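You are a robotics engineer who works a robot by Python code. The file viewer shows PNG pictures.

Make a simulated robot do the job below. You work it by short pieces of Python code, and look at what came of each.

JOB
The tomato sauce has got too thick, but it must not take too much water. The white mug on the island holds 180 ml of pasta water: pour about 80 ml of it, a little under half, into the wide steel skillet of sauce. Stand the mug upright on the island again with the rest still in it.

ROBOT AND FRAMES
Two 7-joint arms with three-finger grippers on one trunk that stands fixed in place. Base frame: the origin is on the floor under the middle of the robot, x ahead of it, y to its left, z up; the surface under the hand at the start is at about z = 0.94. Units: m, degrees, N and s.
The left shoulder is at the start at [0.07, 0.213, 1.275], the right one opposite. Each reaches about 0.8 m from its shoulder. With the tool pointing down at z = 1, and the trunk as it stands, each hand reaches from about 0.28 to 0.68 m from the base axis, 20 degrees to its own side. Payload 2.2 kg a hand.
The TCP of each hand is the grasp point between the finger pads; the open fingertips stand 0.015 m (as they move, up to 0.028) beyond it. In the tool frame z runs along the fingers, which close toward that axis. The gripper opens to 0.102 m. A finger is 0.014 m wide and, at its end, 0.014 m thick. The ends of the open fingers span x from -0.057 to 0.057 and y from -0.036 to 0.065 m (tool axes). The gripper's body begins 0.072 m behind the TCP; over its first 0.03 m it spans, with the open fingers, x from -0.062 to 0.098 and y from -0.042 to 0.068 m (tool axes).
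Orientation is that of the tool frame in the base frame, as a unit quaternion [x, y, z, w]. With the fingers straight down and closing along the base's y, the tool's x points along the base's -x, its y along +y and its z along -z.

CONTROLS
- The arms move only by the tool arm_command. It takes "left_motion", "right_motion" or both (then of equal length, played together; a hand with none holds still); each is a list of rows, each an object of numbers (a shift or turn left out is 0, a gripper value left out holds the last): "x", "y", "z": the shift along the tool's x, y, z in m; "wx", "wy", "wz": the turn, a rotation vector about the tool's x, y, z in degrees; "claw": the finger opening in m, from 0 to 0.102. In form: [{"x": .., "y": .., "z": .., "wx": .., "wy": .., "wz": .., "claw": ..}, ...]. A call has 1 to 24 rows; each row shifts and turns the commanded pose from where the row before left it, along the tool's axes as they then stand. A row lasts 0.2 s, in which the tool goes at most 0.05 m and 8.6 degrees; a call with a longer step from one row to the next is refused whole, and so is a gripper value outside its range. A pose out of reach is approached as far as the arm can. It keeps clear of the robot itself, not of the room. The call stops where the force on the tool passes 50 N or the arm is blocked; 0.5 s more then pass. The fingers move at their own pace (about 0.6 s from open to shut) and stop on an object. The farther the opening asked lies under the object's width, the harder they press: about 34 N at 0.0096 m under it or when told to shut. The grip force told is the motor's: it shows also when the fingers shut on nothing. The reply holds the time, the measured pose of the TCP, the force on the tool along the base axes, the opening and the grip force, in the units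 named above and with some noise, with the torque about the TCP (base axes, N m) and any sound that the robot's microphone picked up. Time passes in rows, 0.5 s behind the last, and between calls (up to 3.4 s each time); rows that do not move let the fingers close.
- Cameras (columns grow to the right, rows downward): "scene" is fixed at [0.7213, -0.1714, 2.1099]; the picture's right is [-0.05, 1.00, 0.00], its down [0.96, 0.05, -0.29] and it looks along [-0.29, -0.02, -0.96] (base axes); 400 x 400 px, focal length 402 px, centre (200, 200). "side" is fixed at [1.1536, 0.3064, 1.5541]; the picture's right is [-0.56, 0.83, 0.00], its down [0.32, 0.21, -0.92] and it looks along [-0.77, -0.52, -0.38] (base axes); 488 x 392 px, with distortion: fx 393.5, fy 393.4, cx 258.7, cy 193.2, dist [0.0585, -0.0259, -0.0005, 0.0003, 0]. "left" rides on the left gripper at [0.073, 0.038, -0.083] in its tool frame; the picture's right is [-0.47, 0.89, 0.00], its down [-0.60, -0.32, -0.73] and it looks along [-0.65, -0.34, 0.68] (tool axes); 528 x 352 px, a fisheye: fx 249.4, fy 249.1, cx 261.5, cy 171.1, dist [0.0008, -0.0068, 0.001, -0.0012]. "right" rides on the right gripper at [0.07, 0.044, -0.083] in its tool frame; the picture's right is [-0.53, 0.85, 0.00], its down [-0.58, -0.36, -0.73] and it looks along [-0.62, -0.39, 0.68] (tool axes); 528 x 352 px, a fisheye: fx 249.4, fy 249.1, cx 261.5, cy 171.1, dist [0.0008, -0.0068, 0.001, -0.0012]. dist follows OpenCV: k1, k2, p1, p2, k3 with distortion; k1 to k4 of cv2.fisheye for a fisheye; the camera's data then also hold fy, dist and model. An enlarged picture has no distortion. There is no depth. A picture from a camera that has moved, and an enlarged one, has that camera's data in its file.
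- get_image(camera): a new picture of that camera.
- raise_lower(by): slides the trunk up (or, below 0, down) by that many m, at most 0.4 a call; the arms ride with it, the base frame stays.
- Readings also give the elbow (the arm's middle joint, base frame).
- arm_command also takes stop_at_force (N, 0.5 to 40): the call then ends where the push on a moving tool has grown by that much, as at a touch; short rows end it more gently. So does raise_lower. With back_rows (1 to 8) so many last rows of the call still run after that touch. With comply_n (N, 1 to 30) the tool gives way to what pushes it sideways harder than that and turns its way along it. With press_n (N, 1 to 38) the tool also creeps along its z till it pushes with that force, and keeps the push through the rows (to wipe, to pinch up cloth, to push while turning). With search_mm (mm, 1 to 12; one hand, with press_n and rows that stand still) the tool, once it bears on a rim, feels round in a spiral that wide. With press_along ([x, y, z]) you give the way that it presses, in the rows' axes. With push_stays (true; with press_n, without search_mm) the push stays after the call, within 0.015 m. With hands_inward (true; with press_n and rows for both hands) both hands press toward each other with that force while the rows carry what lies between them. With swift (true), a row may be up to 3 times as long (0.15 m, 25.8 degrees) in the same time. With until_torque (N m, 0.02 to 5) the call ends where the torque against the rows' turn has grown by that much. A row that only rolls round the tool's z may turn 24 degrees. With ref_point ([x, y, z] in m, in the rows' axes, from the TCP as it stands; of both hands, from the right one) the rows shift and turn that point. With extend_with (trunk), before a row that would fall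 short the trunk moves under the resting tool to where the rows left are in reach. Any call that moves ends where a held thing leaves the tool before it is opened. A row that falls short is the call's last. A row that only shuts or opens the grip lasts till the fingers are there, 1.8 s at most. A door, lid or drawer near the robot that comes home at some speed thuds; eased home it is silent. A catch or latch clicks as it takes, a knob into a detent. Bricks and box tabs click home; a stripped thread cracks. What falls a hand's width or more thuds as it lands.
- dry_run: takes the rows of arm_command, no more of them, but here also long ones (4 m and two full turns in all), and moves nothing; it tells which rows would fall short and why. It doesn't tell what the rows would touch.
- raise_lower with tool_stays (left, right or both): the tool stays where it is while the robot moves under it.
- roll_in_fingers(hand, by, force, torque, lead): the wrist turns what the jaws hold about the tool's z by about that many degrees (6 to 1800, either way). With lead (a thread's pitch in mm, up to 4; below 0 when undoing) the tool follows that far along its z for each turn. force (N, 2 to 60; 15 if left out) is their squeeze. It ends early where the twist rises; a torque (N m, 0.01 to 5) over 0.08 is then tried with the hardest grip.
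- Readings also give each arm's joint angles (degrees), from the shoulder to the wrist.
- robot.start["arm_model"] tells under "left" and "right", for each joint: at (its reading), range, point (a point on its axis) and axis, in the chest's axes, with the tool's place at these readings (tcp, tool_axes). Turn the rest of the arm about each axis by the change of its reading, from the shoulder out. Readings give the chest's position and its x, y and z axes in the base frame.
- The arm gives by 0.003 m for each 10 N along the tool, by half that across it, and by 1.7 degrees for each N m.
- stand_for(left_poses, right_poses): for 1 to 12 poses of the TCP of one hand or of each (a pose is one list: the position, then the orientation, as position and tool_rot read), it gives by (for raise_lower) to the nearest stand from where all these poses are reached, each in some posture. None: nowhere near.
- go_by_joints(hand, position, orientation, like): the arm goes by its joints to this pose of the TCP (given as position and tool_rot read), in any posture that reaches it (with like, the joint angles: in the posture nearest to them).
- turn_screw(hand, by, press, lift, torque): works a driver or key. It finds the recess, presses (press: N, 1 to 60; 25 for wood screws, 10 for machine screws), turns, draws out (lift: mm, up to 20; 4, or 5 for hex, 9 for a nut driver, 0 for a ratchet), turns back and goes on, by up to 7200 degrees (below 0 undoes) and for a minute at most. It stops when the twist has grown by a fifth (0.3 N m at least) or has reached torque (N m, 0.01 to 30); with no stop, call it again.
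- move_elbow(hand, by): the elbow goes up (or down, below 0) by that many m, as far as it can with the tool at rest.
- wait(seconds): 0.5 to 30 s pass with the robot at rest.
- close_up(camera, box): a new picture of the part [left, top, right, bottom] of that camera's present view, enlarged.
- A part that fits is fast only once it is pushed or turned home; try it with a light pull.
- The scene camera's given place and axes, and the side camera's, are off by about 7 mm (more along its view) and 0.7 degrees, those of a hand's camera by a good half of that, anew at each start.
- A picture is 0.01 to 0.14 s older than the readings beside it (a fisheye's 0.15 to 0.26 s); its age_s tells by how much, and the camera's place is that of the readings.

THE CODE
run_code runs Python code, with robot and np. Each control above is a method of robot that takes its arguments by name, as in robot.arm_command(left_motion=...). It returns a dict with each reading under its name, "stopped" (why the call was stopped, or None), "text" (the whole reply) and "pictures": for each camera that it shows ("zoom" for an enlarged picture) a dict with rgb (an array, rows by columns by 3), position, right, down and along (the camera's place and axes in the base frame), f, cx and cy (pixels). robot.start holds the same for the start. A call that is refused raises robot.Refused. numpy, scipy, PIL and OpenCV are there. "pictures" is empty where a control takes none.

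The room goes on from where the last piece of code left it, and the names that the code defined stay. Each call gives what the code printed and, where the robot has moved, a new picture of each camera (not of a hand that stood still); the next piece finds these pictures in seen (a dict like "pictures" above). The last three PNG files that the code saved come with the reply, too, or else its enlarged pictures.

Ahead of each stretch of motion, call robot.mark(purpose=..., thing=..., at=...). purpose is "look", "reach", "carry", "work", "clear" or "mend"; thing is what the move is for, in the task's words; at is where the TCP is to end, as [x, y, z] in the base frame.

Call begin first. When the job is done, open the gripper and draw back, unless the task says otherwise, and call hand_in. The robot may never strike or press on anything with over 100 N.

Request:
begin()

```text
The code runs in /workdir/runs/start0.
time: 0.0
left_position: [0.3796, 0.1636, 1.2909]
left_tool_rot: [0.0, 1.0, 0.0, 0.0]
left_ft_force: [-0.2, -0.1, 0.9]
left_wrist_torque: [-0.02, -0.01, 0.02]
left_width: 0.0997
left_gripper_force: 0.1
left_joint angles: [115.7, 42.9, -76.2, 107.8, 119.6, -112.3, 73.2]
left_elbow: [0.2836, 0.397, 1.386]
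right_position: [0.322, -0.1341, 1.3989]
right_tool_rot: [0.0, 1.0, 0.001, 0.0]
right_ft_force: [0.1, 0.0, 0.0]
right_wrist_torque: [-0.03, 0.04, -0.03]
right_width: 0.0997
right_gripper_force: 0.1
right_joint angles: [138.7, 35.3, -83.9, 96.7, -42.5, 115.2, -105.0]
right_elbow: [0.2427, -0.3632, 1.4739]
trunk travel left (down, up): [-0.812, 0.128]
chest position: [0.0002, -0.0002, 1.2749]
chest axes: [[1.0, 0.0004, 0.0], [-0.0004, 1.0, 0.0], [0.0, 0.0, 1.0]]
at 0 s; pictures: scene, right, left, side
```

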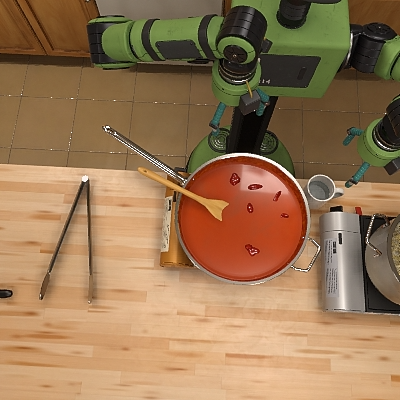

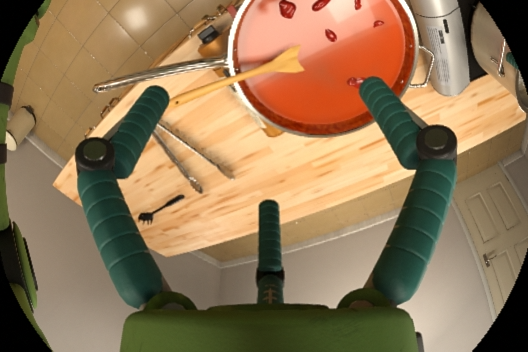

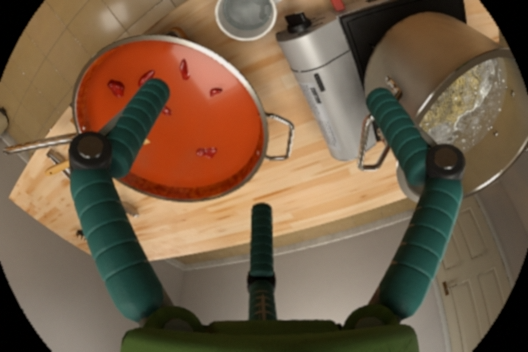

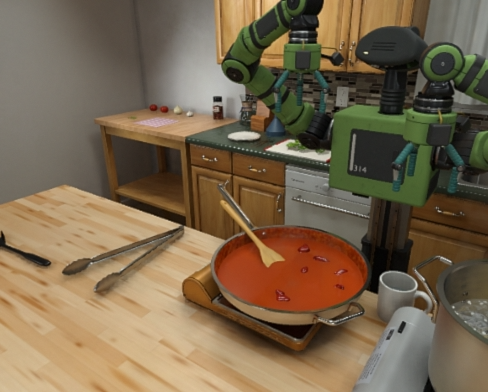

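```python
from PIL import Image
import json
print(robot.start.keys())
print(robot.start['arm_model'])
for k,p in robot.start['pictures'].items():
    print(k,{a:b for a,b in p.items() if a!='rgb'})
Z={}
Z['scene']=robot.close_up(camera='scene',box=[290,155,370,235])['pictures']['zoom']
Z['side']=robot.close_up(camera='side',box=[360,250,450,340])['pictures']['zoom']
Z['left']=robot.close_up(camera='left',box=[190,0,320,90])['pictures']['zoom']
for k,p in Z.items():
    print(k,p['rgb'].shape,{a:b for a,b in p.items() if a!='rgb'})
    Image.fromarray(p['rgb']).save(f'z_{k}.png')
```

```text
dict_keys(['stopped', 'text', 'time', 'left_position', 'left_tool_rot', 'left_ft_force', 'left_wrist_torque', 'left_width', 'left_gripper_force', 'left_joint angles', 'left_elbow', 'right_position', 'right_tool_rot', 'right_ft_force', 'right_wrist_torque', 'right_width', 'right_gripper_force', 'right_joint angles', 'right_elbow', 'trunk travel left (down, up)', 'chest position', 'chest axes', 'pictures', 'arm_model'])
{'left': {'at': [115.73, 42.88, -76.19, 107.81, 119.61, -112.32, 73.25], 'range': [[-66.0, 170.0], [-23.0, 147.0], [-147.0, 147.0], [2.0, 144.0], [-164.0, 164.0], [-115.0, 115.0], [-172.0, 172.0]], 'point': [[0.07, 0.1462, 0.0], [0.07, 0.2133, 0.0], [0.1297, 0.2748, 0.0288], [0.2832, 0.3981, 0.1104], [0.3293, 0.3315, 0.1574], [0.3797, 0.1639, 0.2294], [0.3797, 0.1638, 0.1744]], 'axis': [[0.0, -1.0, 0.0], [-0.4341, 0.0, 0.9009], [-0.6601, -0.6805, -0.3181], [0.5679, -0.175, -0.8043], [-0.2661, 0.8856, -0.3806], [-0.9578, -0.2875, 0.0006], [0.0003, 0.001, 1.0]], 'slides': [False, False, False, False, False, False, False], 'tcp': [0.3796, 0.1636, 0.0159], 'tool_axes': [[-1.0, 0.0007, 0.0003], [0.0007, 1.0, -0.001], [-0.0003, -0.001, -1.0]]}, 'right': {'at': [138.67, 35.26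, -83.86, 96.73, -42.46, 115.16, -104.98], 'range': [[-66.0, 170.0], [-23.0, 147.0], [-147.0, 147.0], [2.0, 144.0], [-164.0, 164.0], [-115.0, 115.0], [-172.0, 172.0]], 'point': [[0.07, -0.1462, 0.0], [0.07, -0.2133, 0.0], [0.1188, -0.2655, 0.0555], [0.2412, -0.3641, 0.1993], [0.2784, -0.3, 0.2565], [0.3227, -0.1345, 0.3372], [0.3227, -0.1345, 0.2822]], 'axis': [[0.0, -1.0, 0.0], [0.7509, 0.0, -0.6604], [0.5393, -0.5773, 0.6131], [-0.7873, -0.0873, 0.6103], [0.2336, 0.8739, 0.4263], [-0.966, 0.2584, -0.0004], [0.0007, 0.0011, -1.0]], 'slides': [False, False, False, False, False, False, False], 'tcp': [0.3228, -0.1343, 0.1237], 'tool_axes': [[-1.0, -0.0001, -0.0007], [-0.0001, 1.0, 0.0011], [0.0007, 0.0011, -1.0]]}}
scene {'position': array([ 0.7213, -0.1714,  2.1099]), 'right': array([-0.0528,  0.9986,  0.    ]), 'down': array([ 0.9563,  0.0505, -0.288 ]), 'along': array([-0.2876, -0.0152, -0.9576]), 'f': 401.7, 'cx': 200.0, 'cy': 200.0, 'age_s': 0.114}
right {'position': array([ 0.2535, -0.0914,  1.4799]), 'right': array([0.5331, 0.8461, 0.0011]), 'down': array([ 0.5756, -0.3637,  0.7324]), 'along': array([ 0.62  , -0.3898, -0.6809]), 'f': 249.4, 'cx': 261.5, 'cy': 171.1, 'fy': 249.1, 'dist': array([ 0.0008, -0.0068,  0.001 , -0.0012]), 'model': 'fisheye', 'age_s': 0.233}
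left {'position': array([0.3077, 0.2033, 1.3737]), 'right': array([ 4.653e-01,  8.852e-01, -5.000e-04]), 'down': array([ 0.6041, -0.3171,  0.7311]), 'along': array([ 0.6469, -0.3405, -0.6823]), 'f': 249.4, 'cx': 261.5, 'cy': 171.1, 'fy': 249.1, 'dist': array([ 0.0008, -0.0068,  0.001 , -0.0012]), 'model': 'fisheye', 'age_s': 0.192}
side {'position': array([1.1536, 0.3064, 1.5541]), 'right': array([-0.5608,  0.8279,  0.    ]), 'down': array([ 0.3166,  0.2145, -0.924 ]), 'along': array([-0.765 , -0.5182, -0.3824]), 'f': 393.5, 'cx': 258.7, 'cy': 193.2, 'fy': 393.4, 'dist': array([ 0.0585, -0.0259, -0.0005,  0.0003,  0.    ]), 'model': 'radial', 'age_s': 0.135}
scene (400, 400, 3) {'position': array([ 0.7213, -0.1714,  2.1099]), 'right': array([-0.0528,  0.9986,  0.    ]), 'down': array([ 0.9563,  0.0505, -0.288 ]), 'along': array([-0.2876, -0.0152, -0.9576]), 'f': 2008.7, 'cx': -450.0, 'cy': 225.0, 'age_s': 0.114}
side (392, 488, 3) {'position': array([1.1536, 0.3064, 1.5541]), 'right': array([-0.5608,  0.8279,  0.    ]), 'down': array([ 0.3166,  0.2145, -0.924 ]), 'along': array([-0.765 , -0.5182, -0.3824]), 'f': 1726.6, 'cx': -390.3, 'cy': -246.4, 'age_s': 0.135}
left (528, 528, 3) {'position': array([0.3077, 0.2033, 1.3737]), 'right': array([ 4.653e-01,  8.852e-01, -5.000e-04]), 'down': array([ 0.6041, -0.3171,  0.7311]), 'along': array([ 0.6469, -0.3405, -0.6823]), 'f': 820.7, 'cx': 291.8, 'cy': 752.2, 'age_s': 0.192}
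at 0 s; pictures: z_scene.png, z_side.png, z_left.png
```

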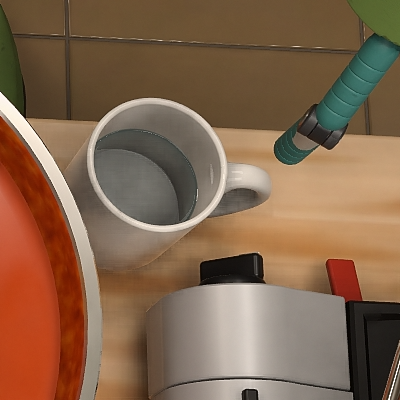

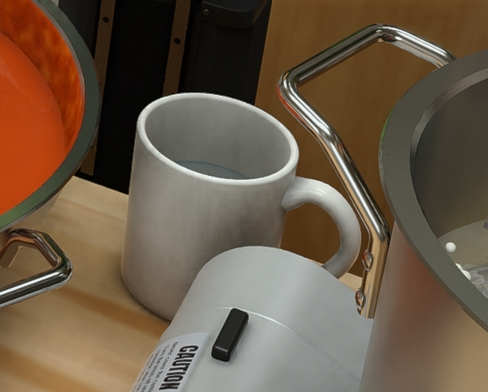

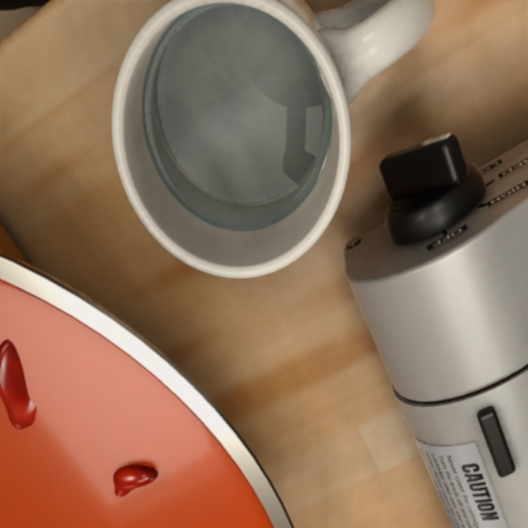

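```python
import cv2
from scipy.spatial.transform import Rotation as R
from scipy.optimize import least_squares
def ray(p,u,v):
    fy=p.get('fy',p['f'])
    K=np.array([[p['f'],0,p['cx']],[0,fy,p['cy']],[0,0,1.]])
    pt=np.array([[[u,v]]],float)
    if p.get('model')=='fisheye':
        x,y=cv2.fisheye.undistortPoints(pt,K,np.array(p['dist'],float))[0,0]
    elif p.get('model')=='radial':
        x,y=cv2.undistortPoints(pt,K,np.array(p['dist'],float))[0,0]
    else:
        x,y=(u-p['cx'])/p['f'],(v-p['cy'])/fy
    d=x*np.array(p['right'])+y*np.array(p['down'])+np.array(p['along'])
    return np.array(p['position']),d/np.linalg.norm(d)
def onz(p,u,v,z):
    o,d=ray(p,u,v); return o+d*(z-o[2])/d[2]
def proj(p,P):
    P=np.atleast_2d(P)-p['position']
    c=np.stack([P@p['right'],P@p['down'],P@p['along']],1)
    fy=p.get('fy',p['f'])
    K=np.array([[p['f'],0,p['cx']],[0,fy,p['cy']],[0,0,1.]])
    if p.get('model')=='fisheye':
        r=np.hypot(c[:,0],c[:,1]); th=np.arctan2(r,c[:,2]); k=p['dist']
        td=th*(1+k[0]*th**2+k[1]*th**4+k[2]*th**6+k[3]*th**8)
        return np.stack([p['cx']+p['f']*td*c[:,0]/r,p['cy']+fy*td*c[:,1]/r],1)
    if p.get('model')=='radial':
        return cv2.projectPoints(c,np.zeros(3),np.zeros(3),K,np.array(p['dist'],float))[0][:,0]
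    return np.stack([p['cx']+p['f']*c[:,0]/c[:,2],p['cy']+fy*c[:,1]/c[:,2]],1)
def tri(obs):
    A=np.zeros((3,3));b=np.zeros(3);rs=[]
    for p,u,v in obs:
        o,d=ray(p,u,v);M=np.eye(3)-np.outer(d,d);A+=M;b+=M@o;rs.append((o,M))
    X=np.linalg.solve(A,b)
    return X,[np.linalg.norm(M@(X-o)) for o,M in rs]
def save(p,name,s=2):
    im=Image.fromarray(p['rgb'] if isinstance(p,dict) else p); im=im.resize((int(im.width*s),int(im.height*s)),Image.LANCZOS); im.save(name)
np.set_printoptions(precision=4,suppress=True)
Z['scene2']=robot.close_up(camera='scene',box=[160,100,400,340])['pictures']['zoom']
Z['side2']=robot.close_up(camera='side',box=[200,160,488,392])['pictures']['zoom']
Z['right2']=robot.close_up(camera='right',box=[220,0,520,200])['pictures']['zoom']
for k in ['scene2','side2','right2']: save(Z[k],k+'.png',2)
```

```text
at 0 s; pictures: scene2.png, side2.png, right2.png
```

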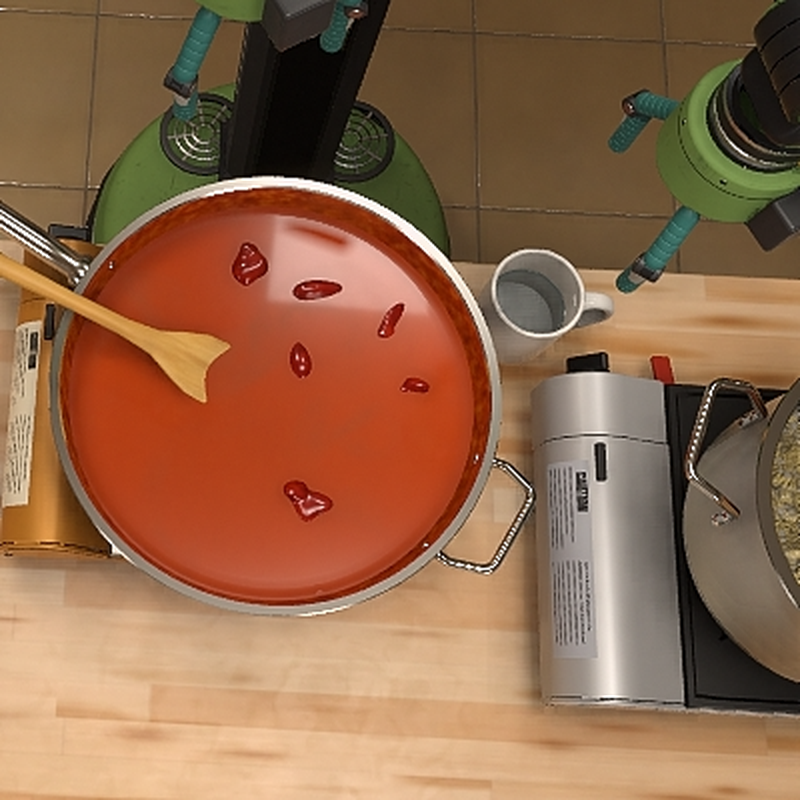

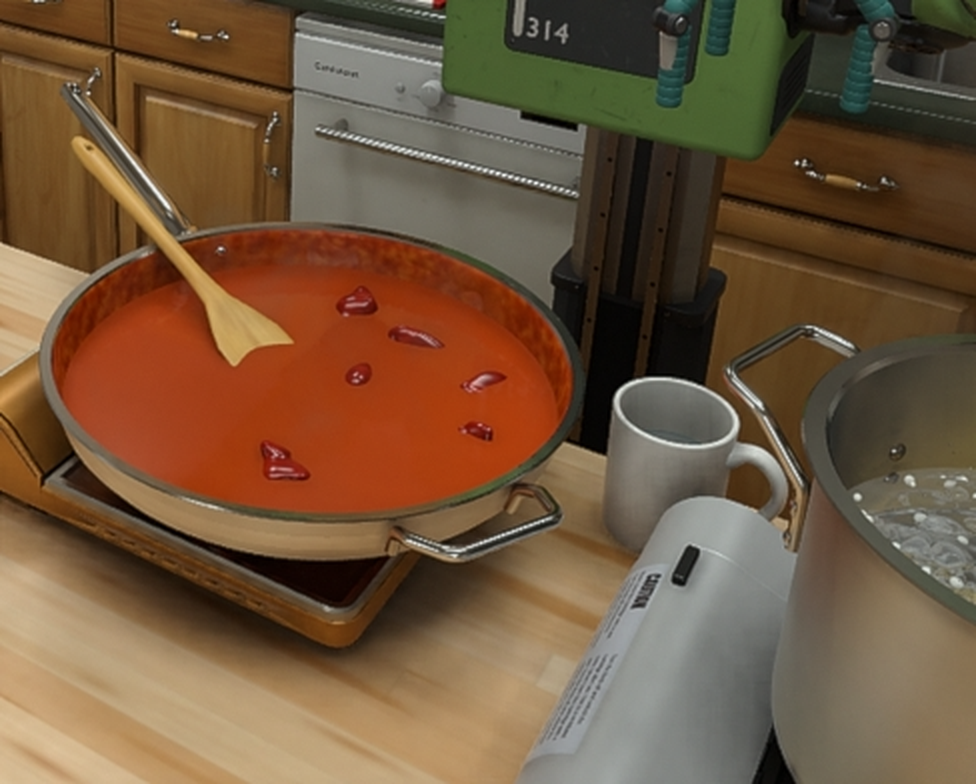

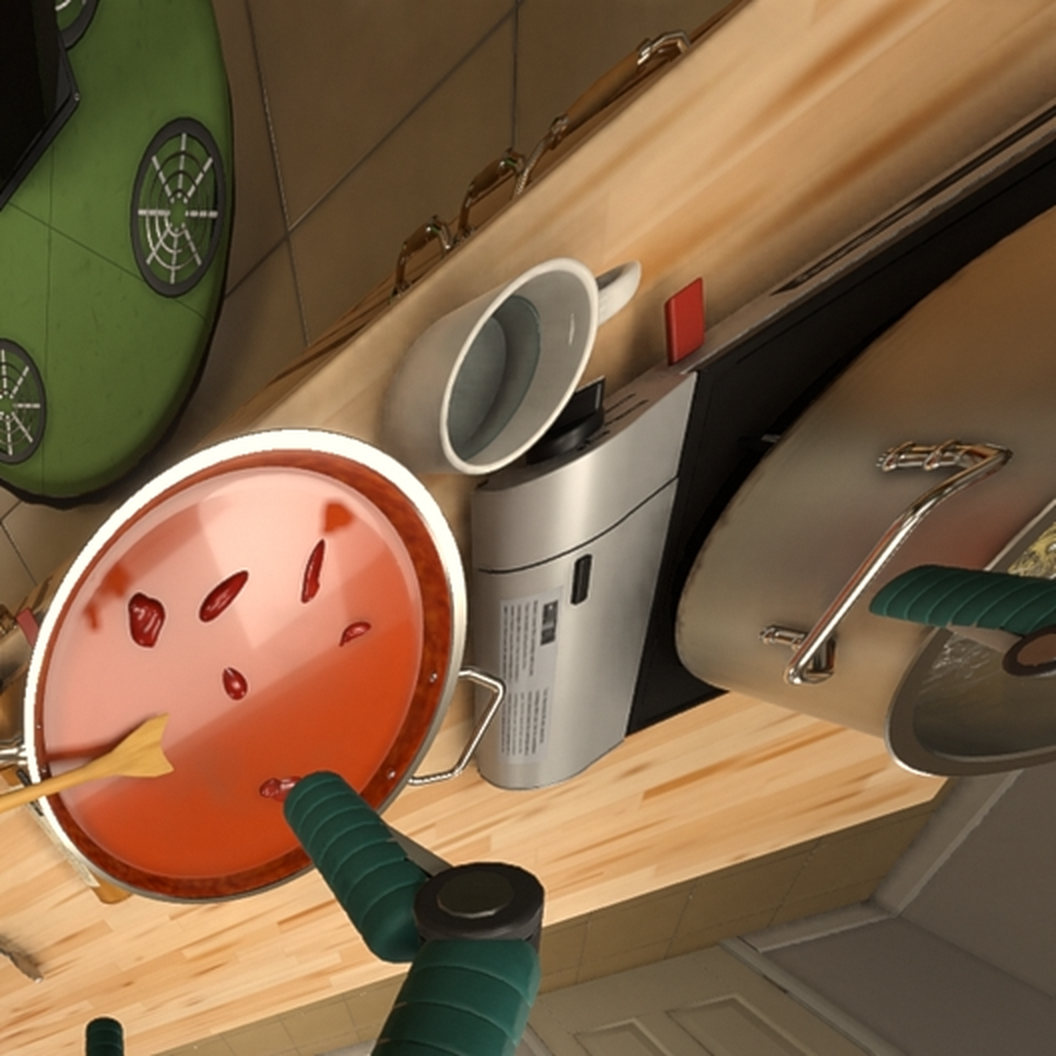

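```python
S=robot.start['pictures']
X,e=tri([(Z['scene'],157,165),(Z['side'],218,139),(Z['left'],232,122),(Z['right2'],521/2,366/2)]);print(X,e)
print({k:proj(S[k],X) for k in S})
u,v=proj(S['right'],X-[0,0,.03])[0]
Z['right']=robot.close_up(camera='right',box=[int(u-40),0,int(u+40),50])['pictures']['zoom']
Z['left3']=robot.close_up(camera='left',box=[200,0,300,40])['pictures']['zoom']
save(Z['right'],'a.png',2);save(Z['left3'],'b.png',2);save(Z['scene'],'c.png',2.5)
```

```text
[0.3495 0.1529 1.0284] [np.float64(0.006338662857520551), np.float64(0.00814240585836665), np.float64(0.005516089053110708), np.float64(0.0037413157952410118)]
{'scene': array([[321.2832, 190.2259]]), 'right': array([[407.8068, -35.699 ]]), 'left': array([[242.4808,  10.4618]]), 'side': array([[402.373 , 281.0827]])}
at 0 s; pictures: a.png, b.png, c.png
```

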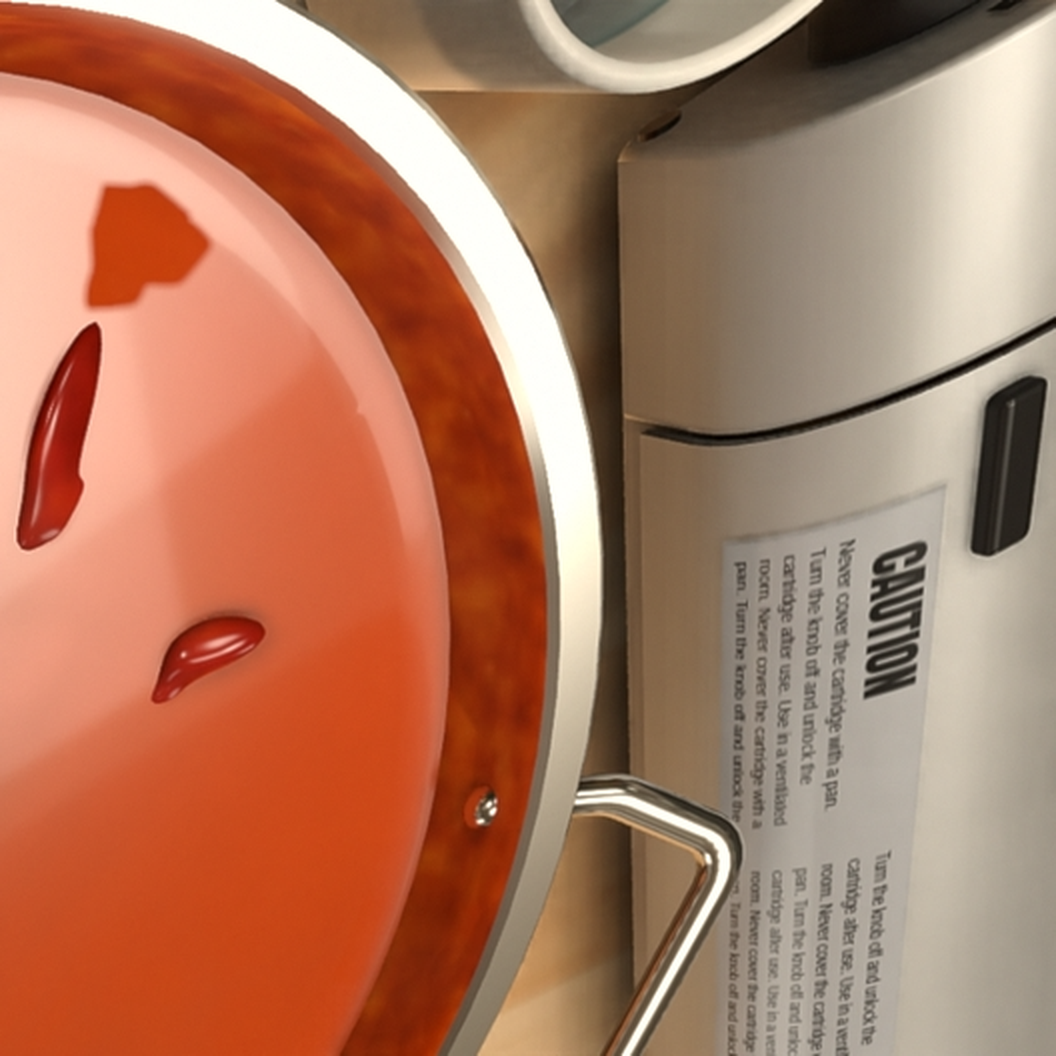

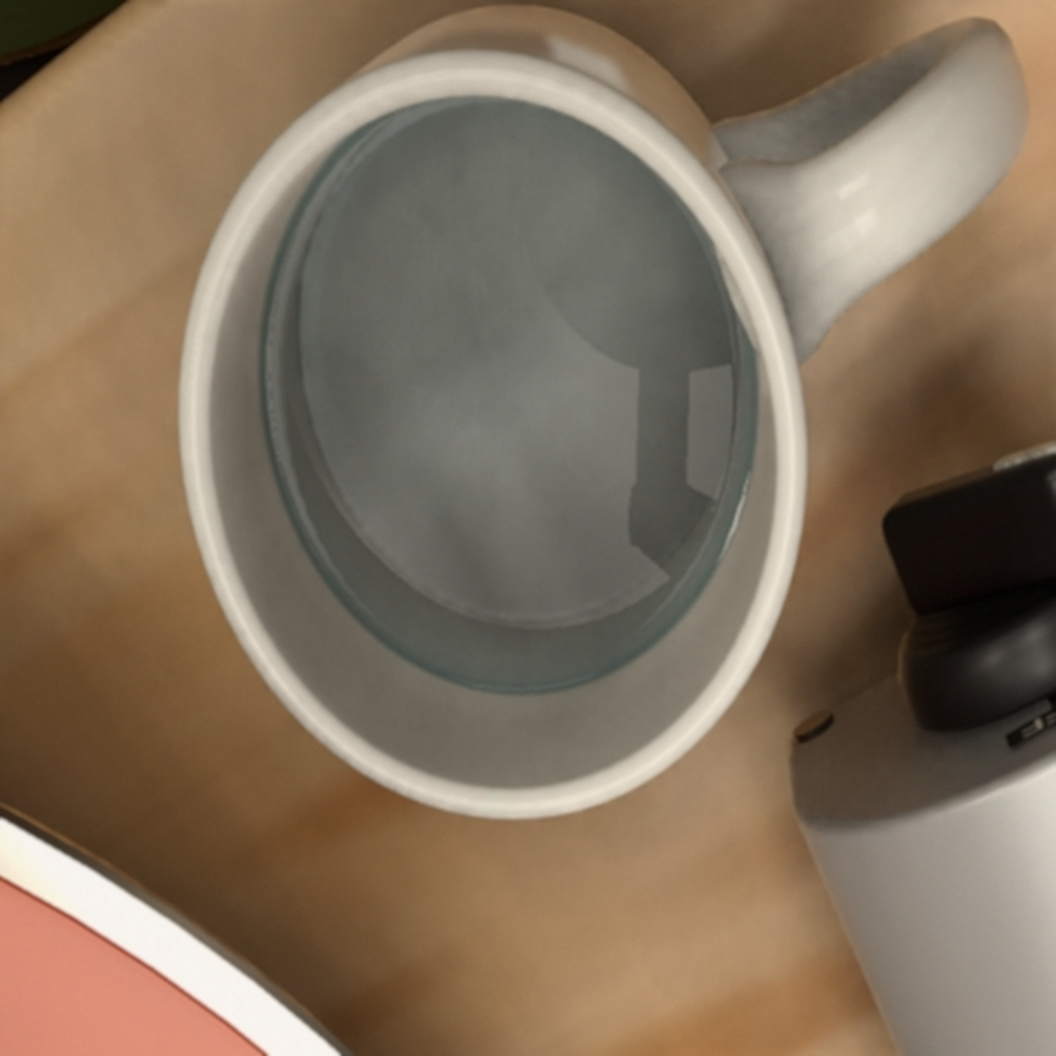

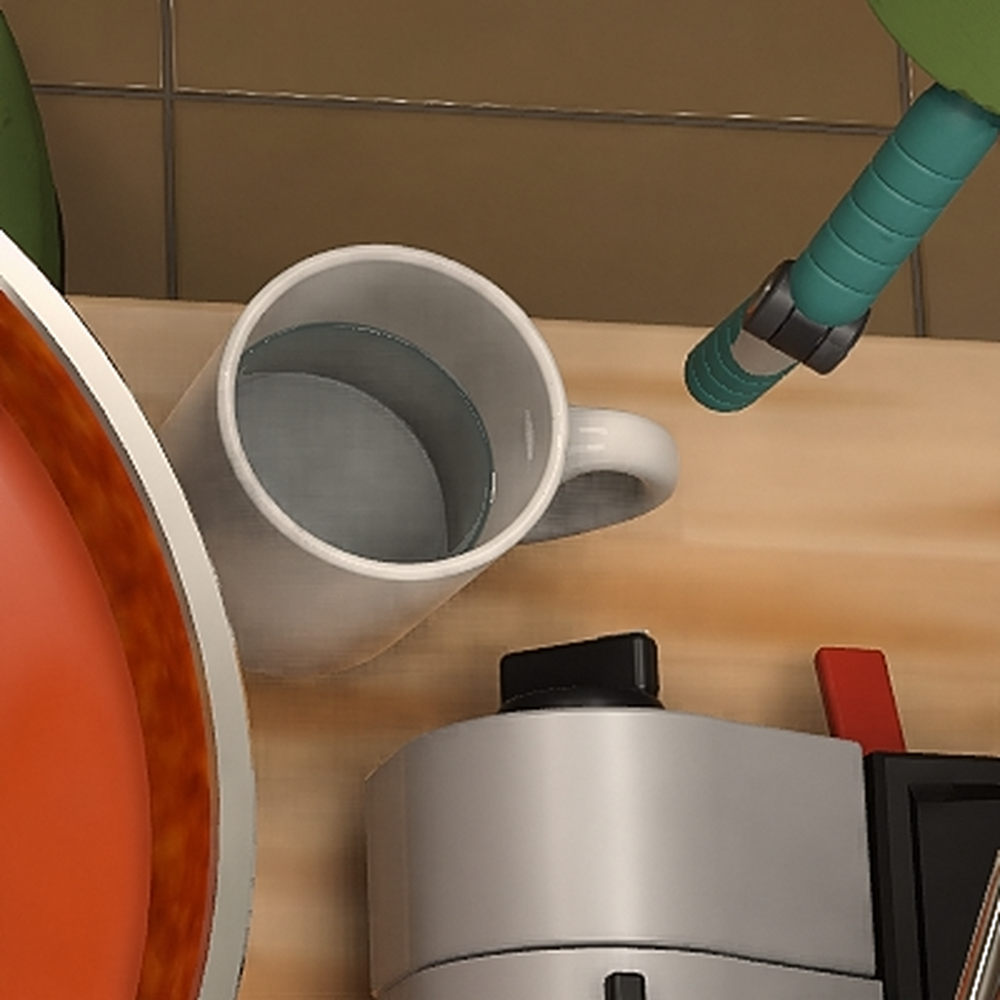

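```python
from scipy.ndimage import map_coordinates, gaussian_filter1d
def rect(p,c,z,half=0.07,n=500):
    xs=np.linspace(-half,half,n)
    Y,Xx=np.meshgrid(xs,xs)
    P=np.stack([c[0]+Xx.ravel(),c[1]+Y.ravel(),np.full(n*n,z)],1)
    uv=proj(p,P).reshape(n,n,2).astype(np.float32)
    return cv2.remap(p['rgb'],uv[...,0],uv[...,1],cv2.INTER_CUBIC)
ims=[rect(Z[k],X,1.03) for k in ['scene','side','left3','right2']]
save(np.vstack([np.hstack(ims[:2]),np.hstack(ims[2:])]),'r.png',1)
save(Z['side'],'s.png',2.5)
```

```text
at 0 s; pictures: r.png, s.png
```

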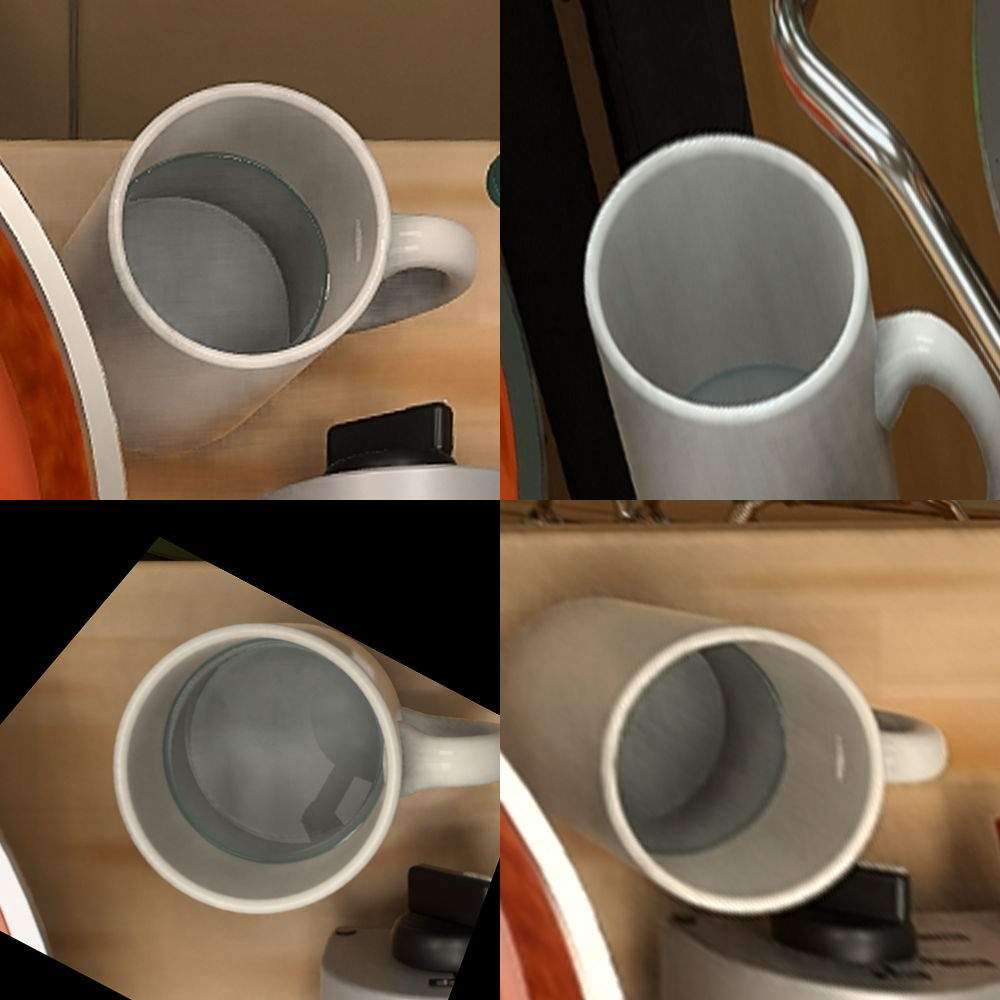

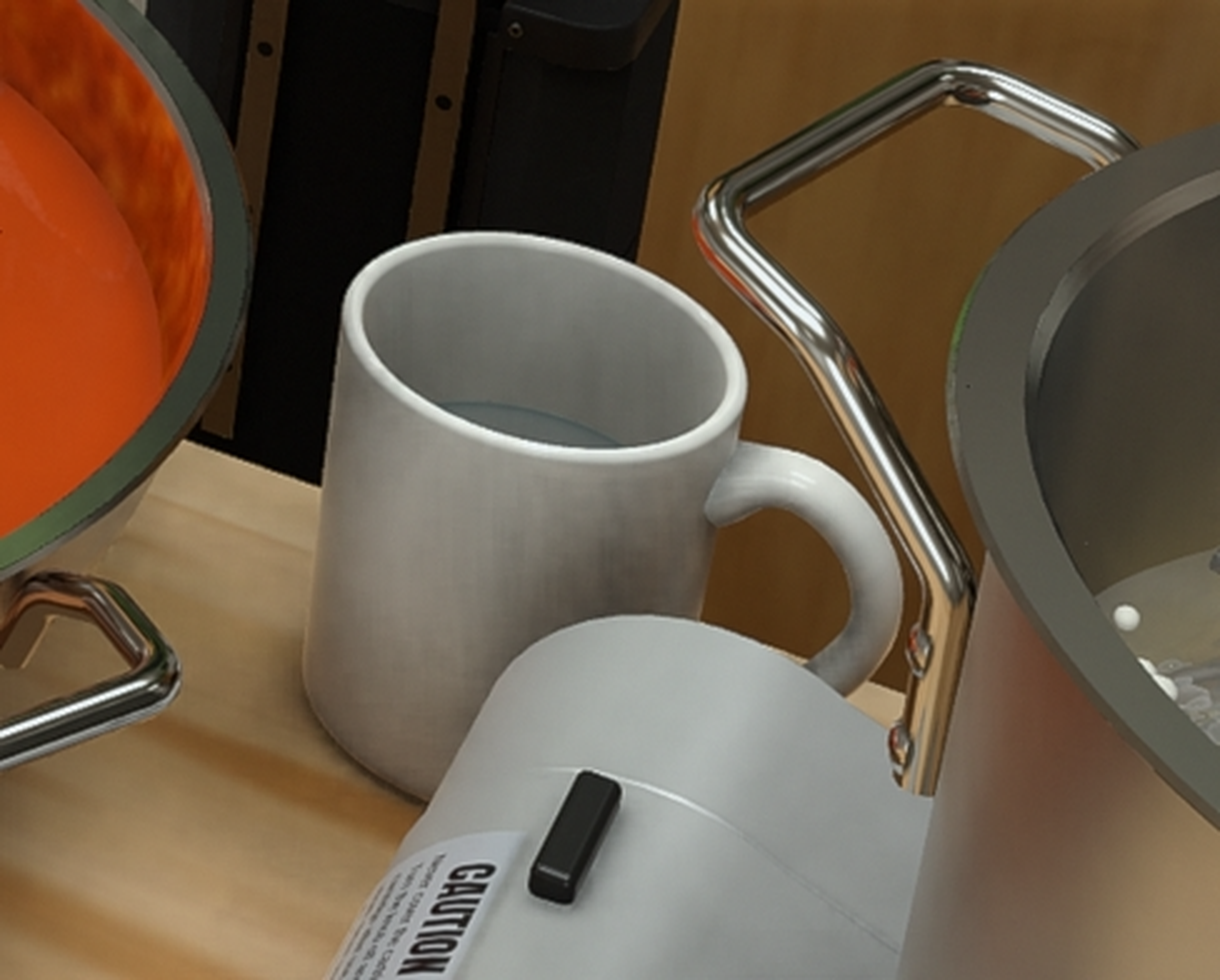

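```python
def ridge(p,c,z,r0,r1,angs,mode):
    out=[]
    g=p['rgb'].astype(float).mean(2)
    if mode=='cyan':
        a=p['rgb'].astype(float); g=(a[...,2]+a[...,1])/2/(a[...,0]+1)
    rs=np.linspace(r0,r1,120)
    for a in np.radians(angs):
        P=np.stack([c[0]+rs*np.cos(a),c[1]+rs*np.sin(a),np.full(len(rs),z)],1)
        uv=proj(p,P); pr=map_coordinates(g,[uv[:,1],uv[:,0]],order=1)
        if mode in('max','cyan'): i=np.argmax(gaussian_filter1d(pr,5))
        elif mode=='fall': i=np.argmin(gaussian_filter1d(pr,3,order=1))
        elif mode=='rise': i=np.argmax(gaussian_filter1d(pr,3,order=1))
        out.append(uv[i])
    return np.array(out)
def fitc(P):
    f=lambda q:np.hypot(P[:,0]-q[0],P[:,1]-q[1])-q[2]
    s=least_squares(f,[P[:,0].mean(),P[:,1].mean(),.04],loss='soft_l1',f_scale=.0002);return s.x,np.median(abs(s.fun))
px=0.14/499
cen={'scene':(249,225),'side':(226,277),'left3':(257,268),'right2':(244,271)}
E={}
for k,(u,v) in cen.items():
    c=[X[0]+(v-249.5)*px,X[1]+(u-249.5)*px]
    for m,(a,b) in {'max':(.034,.042),'fall':(.038,.043),'rise':(.033,.0385)}.items():
        uv=ridge(Z[k],c,1.03,a,b,np.arange(0,360,6),m);E[k,m]=uv
        print(k,m,*fitc(np.array([onz(Z[k],*q,1.03) for q in uv])))
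# correspondences
pts={
'chunkA':[('scene2',300/2,360/2),('side2',359/2,374/2),('right2',235/2,683/2)],
'chunkB':[('scene2',415/2,385/2),('side2',478/2,431/2),('right2',356/2,632/2),('left',135,478)],
'chunkC':[('scene2',391/2,320/2),('side2',484/2,381/2),('right2',314/2,571/2),('left',14,385)],
'switch':[('scene2',601/2,461/2),('side2',686/2,564/2),('right2',582/2,579/2),('left',496,441)],
'spoon1':[('scene2',231/2,347/2),('side2',294/2,342/2),('right2',167/2,714/2)],
'spoon2':[('scene2',206/2,402/2),('side2',234/2,366/2),('right2',173/2,770/2)],
'poth1':[('scene2',717/2,383/2),('side2',806/2,329/2),('right2',1005/2,455/2)],
'poth2':[('scene2',691/2,474/2),('side2',731/2,371/2),('right2',795/2,676/2)],
'skh1':[('scene2',532/2,492/2),('side2',555/2,517/2),('right2',499/2,688/2)],
'skh2':[('scene2',488/2,569/2),('side2',456/2,555/2),('right2',455/2,773/2)],
'knob':[('scene',645/2.5,636/2.5),('left',450,135),('right2',603/2,379/2)],
'red':[('scene',850/2.5,650/2.5),('right2',684/2,289/2)],
'stovec':[('scene',863/2.5,744/2.5),('right2',695/2,373/2)],
}
for n,o in pts.items():
    P,e=tri([(Z[k],u,v) for k,u,v in o]);print(n,P,np.array(e))
```

```text
scene max [0.3422 0.1532 0.038 ] 0.0002139378156197115
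scene fall [0.3426 0.1528 0.0399] 0.00016142081936094607
scene rise [0.3426 0.1528 0.0361] 0.00013171657323932107
side max [0.3568 0.1457 0.038 ] 0.00023238066568421686
side fall [0.3578 0.1461 0.04  ] 0.00024028738184950216
side rise [0.3579 0.1462 0.0359] 9.923777198420775e-05
left3 max [0.3549 0.1548 0.0387] 0.0001955256920182502
left3 fall [0.3547 0.155  0.0406] 0.00015026956813713951
left3 rise [0.3547 0.1549 0.0367] 0.00015008499970360634
right2 max [0.3552 0.1514 0.038 ] 0.0001928657247696891
right2 fall [0.3551 0.1509 0.0398] 0.0002791054595256276
right2 rise [0.3551 0.151  0.0361] 0.00028069592208952374
chunkA [ 0.421  -0.0498  1.0263] [0.0091 0.0076 0.0043]
chunkB [0.4388 0.0479 1.0267] [0.01   0.0071 0.0033 0.0047]
chunkC [0.3816 0.0276 1.0253] [0.009  0.0066 0.0031 0.0039]
switch [0.4947 0.1983 1.0313] [0.0085 0.0078 0.0018 0.0058]
spoon1 [ 0.4121 -0.1092  1.0266] [0.0088 0.0066 0.0036]
spoon2 [ 0.4621 -0.1277  1.0267] [0.0098 0.0079 0.0042]
poth1 [0.459  0.234  1.1826] [0.0019 0.0119 0.0124]
poth2 [0.53   0.2072 1.1826] [0.0053 0.0059 0.0032]
skh1 [0.5285 0.1306 1.0581] [0.0091 0.0083 0.0042]
skh2 [0.5903 0.0966 1.0587] [0.008  0.0072 0.0047]
knob [0.3903 0.2183 1.0042] [0.0052 0.0059 0.0048]
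red [0.3811 0.2693 0.9807] [0.0034 0.0034]
stovec [0.4147 0.2554 1.02  ] [0.0034 0.0034]
at 0 s; pictures: none, as the robot has not moved
```

```python
cams=['scene','side','left','right']
def camof(k): return [c for c in cams if k.startswith(c)][0]
def adj(p,d):
    q=dict(p);Rm=R.from_rotvec(d[3:]).as_matrix();q['position']=p['position']+d[:3]
    for a in['right','down','along']:q[a]=Rm@p[a]
    return q
use={n:o for n,o in pts.items() if n not in('poth1','red')}
P0=np.array([tri([(Z[k],u,v) for k,u,v in o])[0] for o in use.values()])
def res(x):
    D=dict(zip(cams,x[:24].reshape(4,6)));m=x[24:28];P=x[28:].reshape(-1,3);r=[]
    for c in cams:
        s=1 if c in('scene','side') else .55
        r+=list(D[c][:3]/(.005*s))+list(D[c][3:]/np.radians(.45*s))
    ZZ={k:adj(Z[k],D[camof(k)]) for k in Z}
    for Pi,o in zip(P,use.values()):
        for k,u,v in o:
            oo,d=ray(ZZ[k],u,v);r+=list(np.cross(Pi-oo,d)/.001)
    for k in cen:
        Q=np.array([onz(ZZ[k],*q,m[2]) for q in E[k,'max'][::3]])
        r+=list((np.hypot(Q[:,0]-m[0],Q[:,1]-m[1])-m[3])/.0005)
    return np.array(r)
s=least_squares(res,np.r_[np.zeros(24),.353,.153,1.03,.038,P0.ravel()],loss='soft_l1')
D=dict(zip(cams,s.x[:24].reshape(4,6)));print({c:(D[c][:3],np.degrees(D[c][3:])) for c in cams});print(s.x[24:28], np.sqrt(np.diag(np.linalg.inv(s.jac.T@s.jac)))[24:28]);print(dict(zip(use,s.x[28:].reshape(-1,3))))
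mug=s.x[24:27].copy()
ZZ={k:adj(Z[k],D[camof(k)]) for k in Z}
for k in cen:
    for m in ['fall','rise']: print(k,m,fitc(np.array([onz(ZZ[k],*q,mug[2]) for q in E[k,m]]))[0])
# skillet outer rim
sk={'scene2':[(265,176),(502,400),(290,615),(50,380),(440,250),(435,555),(110,540),(120,235)],
    'side2':[(39,365),(300,223),(586,380),(340,522),(500,265),(130,470),(110,264),(520,478)],
    'right2':[(295,429),(468,610),(205,903),(24,715),(110,520),(420,760)]}
def r2(q):
    return np.concatenate([[np.hypot(*(onz(ZZ[k],u/2,v/2,q[2])[:2]-q[:2]))-q[3] for u,v in o] for k,o in sk.items()])
s2=least_squares(r2,[.47,-.07,1.06,.18]);print('skillet',s2.x,abs(s2.fun).max())
print('edge',[onz(ZZ['scene'],u/2.5,v/2.5,.94) for u,v in[(80,295),(990,340)]])
```

```text
{'scene': (array([ 0.0028, -0.0003,  0.0016]), array([ 0.17  , -0.4524,  0.2384])), 'side': (array([-0.0055,  0.0025,  0.0059]), array([ 0.2781, -0.1536, -0.1564])), 'left': (array([-0.0003, -0.0019, -0.0034]), array([-0.1232, -0.0172,  0.006 ])), 'right': (array([0.0007, 0.001 , 0.0005]), array([ 0.326 ,  0.3615, -0.2534]))}
[0.3537 0.1532 1.0339 0.0378] [0.0024 0.0027 0.0045 0.0002]
{'chunkA': array([ 0.423 , -0.0455,  1.0261]), 'chunkB': array([0.4397, 0.0509, 1.0275]), 'chunkC': array([0.3827, 0.0308, 1.0264]), 'switch': array([0.4958, 0.2008, 1.0321]), 'spoon1': array([ 0.4139, -0.1047,  1.026 ]), 'spoon2': array([ 0.4638, -0.1235,  1.0261]), 'poth2': array([0.5333, 0.2111, 1.1846]), 'skh1': array([0.5312, 0.1348, 1.0595]), 'skh2': array([0.5927, 0.1007, 1.0598]), 'knob': array([0.3934, 0.2211, 0.9982]), 'stovec': array([0.4195, 0.2646, 1.0086])}
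scene fall [0.3542 0.1529 0.0396]
scene rise [0.3542 0.1529 0.036 ]
side fall [0.3547 0.1535 0.0399]
side rise [0.3548 0.1536 0.0358]
left3 fall [0.3535 0.1534 0.0397]
left3 rise [0.3535 0.1534 0.036 ]
right2 fall [0.3535 0.1527 0.0396]
right2 rise [0.3535 0.1527 0.0359]
skillet [ 0.4539 -0.0685  1.0589  0.1823] 0.005581752865370049
edge [array([0.2965, 0.105 , 0.94  ]), array([0.2953, 0.329 , 0.94  ])]
at 0 s; pictures: none, as the robot has not moved
```

```python
cc={'scene':[.3542,.1529],'side':[.3548,.1536],'left3':[.3535,.1534],'right2':[.3535,.1527]}
W={'left3':(2,[(259,360),(520,696),(757,400),(290,200),(300,545),(400,660),(650,655),(725,550),(380,120)]),
   'scene':(2.5,[(340,322),(495,470),(250,348),(440,365),(470,540),(400,338)]),
   'side':(2.5,[(470,401),(560,417),(610,438)])}
F={'left3':(2,[(300,310),(535,628),(735,370),(340,500),(430,595),(640,595),(330,175)]),
   'scene':(2.5,[(290,372),(447,525),(400,415),(350,381),(435,465)])}
for nm,DD in(('water',W),('floor',F)):
    def rr(q): return np.concatenate([[np.hypot(*(onz(ZZ[k],u/sc-.25,v/sc-.25,q[0])[:2]-cc[k]))-q[1] for u,v in o] for k,(sc,o) in DD.items()])
    t=least_squares(rr,[.99,.035]);print(nm,t.x,'below rim',mug[2]-t.x[0],t.fun*1000)
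def draw(p,circles,sc=2):
    im=np.array(Image.fromarray(p['rgb']).resize((int(p['rgb'].shape[1]*sc),int(p['rgb'].shape[0]*sc)),Image.LANCZOS))
    for P,col in circles:
        for u,v in (proj(p,P)+.5)*sc-.5:
            if abs(u)<5000 and abs(v)<5000: cv2.circle(im,(int(round(u)),int(round(v))),1,col,-1)
    return im
aa=np.radians(np.arange(0,360,6))
def circ(c,z,r): return np.stack([c[0]+r*np.cos(aa),c[1]+r*np.sin(aa),z+0*aa],1)
save(draw(ZZ['side'],[(circ(cc['side'],mug[2],.0397),(255,0,0)),(circ(cc['side'],.94,.0397),(0,255,0))]),'a.png',1)
r=robot.wait(seconds=10)
print(r['text']);print(r['left_ft_force'],r['left_wrist_torque'])
```

```text
water [0.9941 0.0348] below rim 0.03981850583711177 [ 0.0057  0.1412 -0.1566  1.0425  0.2196  0.3557  0.6928 -0.1108 -0.859
  0.0344  0.6602 -0.4877 -0.1644 -1.0849 -0.0745 -0.0252 -0.1402 -0.0489]
floor [0.9626 0.0333] below rim 0.07126778359098207 [-0.4426  0.3206 -0.9265 -0.1343 -0.2571  0.8796  0.6393 -0.3788  0.6107
 -0.3174  0.0606 -0.0541]
time: 10.0
left_position: [0.3797, 0.1634, 1.2909]
left_tool_rot: [0.0, 1.0, 0.0, 0.0]
left_ft_force: [0.1, 1.1, 0.1]
left_mean force: [-0.04, -0.08, -0.01]
left_wrist_torque: [-0.02, 0.01, -0.02]
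left_width: 0.0997
left_gripper_force: 0.0
left_joint angles: [115.7, 42.9, -76.2, 107.8, 119.6, -112.3, 73.2]
left_elbow: [0.2836, 0.397, 1.386]
right_position: [0.322, -0.1342, 1.3989]
right_tool_rot: [0.0, 1.0, 0.001, 0.0]
right_ft_force: [0.2, 0.4, 1.0]
right_mean force: [0.03, 0.0, 0.05]
right_wrist_torque: [0.01, -0.02, -0.01]
right_width: 0.0997
right_gripper_force: 0.1
right_joint angles: [138.7, 35.3, -83.9, 96.7, -42.5, 115.2, -105.0]
right_elbow: [0.2427, -0.3632, 1.4739]
trunk travel left (down, up): [-0.812, 0.128]
chest position: [0.0002, -0.0002, 1.2749]
chest axes: [[1.0, 0.0, 0.0], [0.0, 1.0, 0.0], [0.0, 0.0, 1.0]]
[0.1, 1.1, 0.1] [-0.02, 0.01, -0.02]
at 10 s; pictures: scene, side, a.png
```

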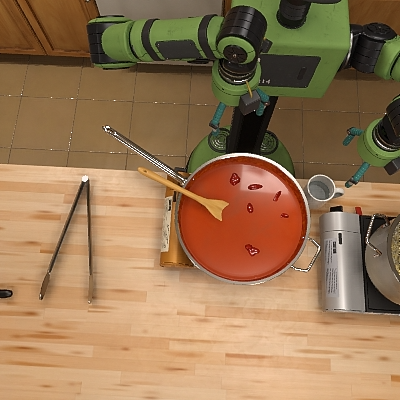

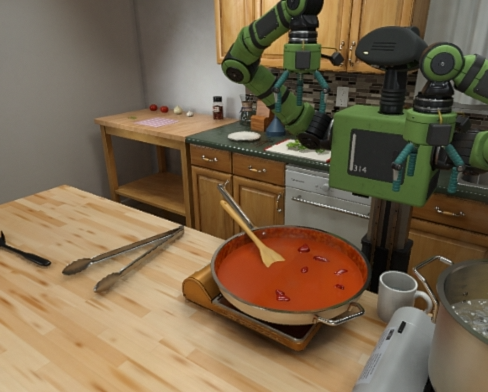

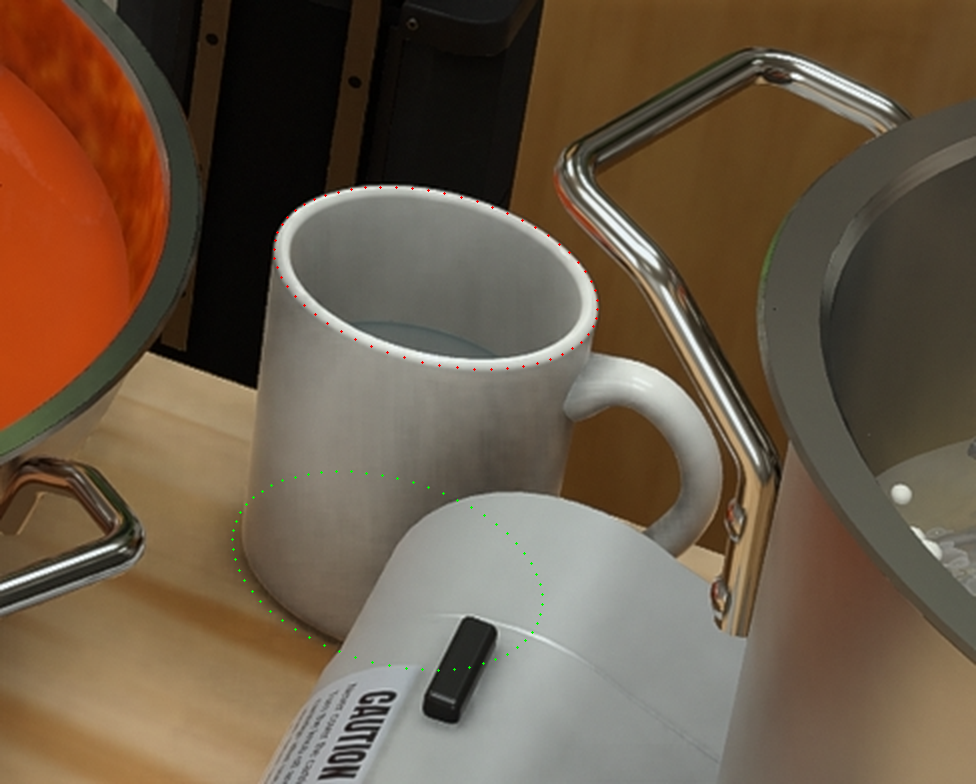

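```python
F0=r['left_mean force']
Z['side_g']=robot.close_up(camera='side',box=[380,90,488,205])['pictures']['zoom']
Z['side_g2']=robot.close_up(camera='side',box=[255,0,360,125])['pictures']['zoom']
Z['right_g']=robot.close_up(camera='right',box=[370,0,528,110])['pictures']['zoom']
for k in['side_g','side_g2','right_g']: ZZ[k]=adj(Z[k],D[camof(k)])
def fing(pos,rot):
    Rm=R.from_quat(rot).as_matrix();o=[]
    for a in np.radians([90,210,330]):
        for z in np.arange(.015,-.076,-.01): o.append(np.array(pos)+Rm@[.057*np.cos(a),.057*np.sin(a),z])
    return np.array(o)
save(draw(ZZ['side_g'],[(fing(r['left_position'],r['left_tool_rot']),(255,0,0))]),'a.png',1)
save(draw(ZZ['side_g2'],[(fing(r['right_position'],r['right_tool_rot']),(255,0,0))]),'b.png',1)
ims=[]
for k,z in [('left',1.0),('scene',1.0),('right2',1.0),('left',1.059)]:
    im=rect(ZZ[k],mug,z,half=.1,n=500)
    for a in np.radians([7,127,247]):
        cv2.circle(im,(int(249.5+.055*np.sin(a)/.2*499),int(249.5+.055*np.cos(a)/.2*499)),int(.007/.2*499),(0,255,0),1)
    ims.append(im)
save(np.vstack([np.hstack(ims[:2]),np.hstack(ims[2:])]),'r.png',1)
```

```text
at 10 s; pictures: a.png, b.png, r.png
```

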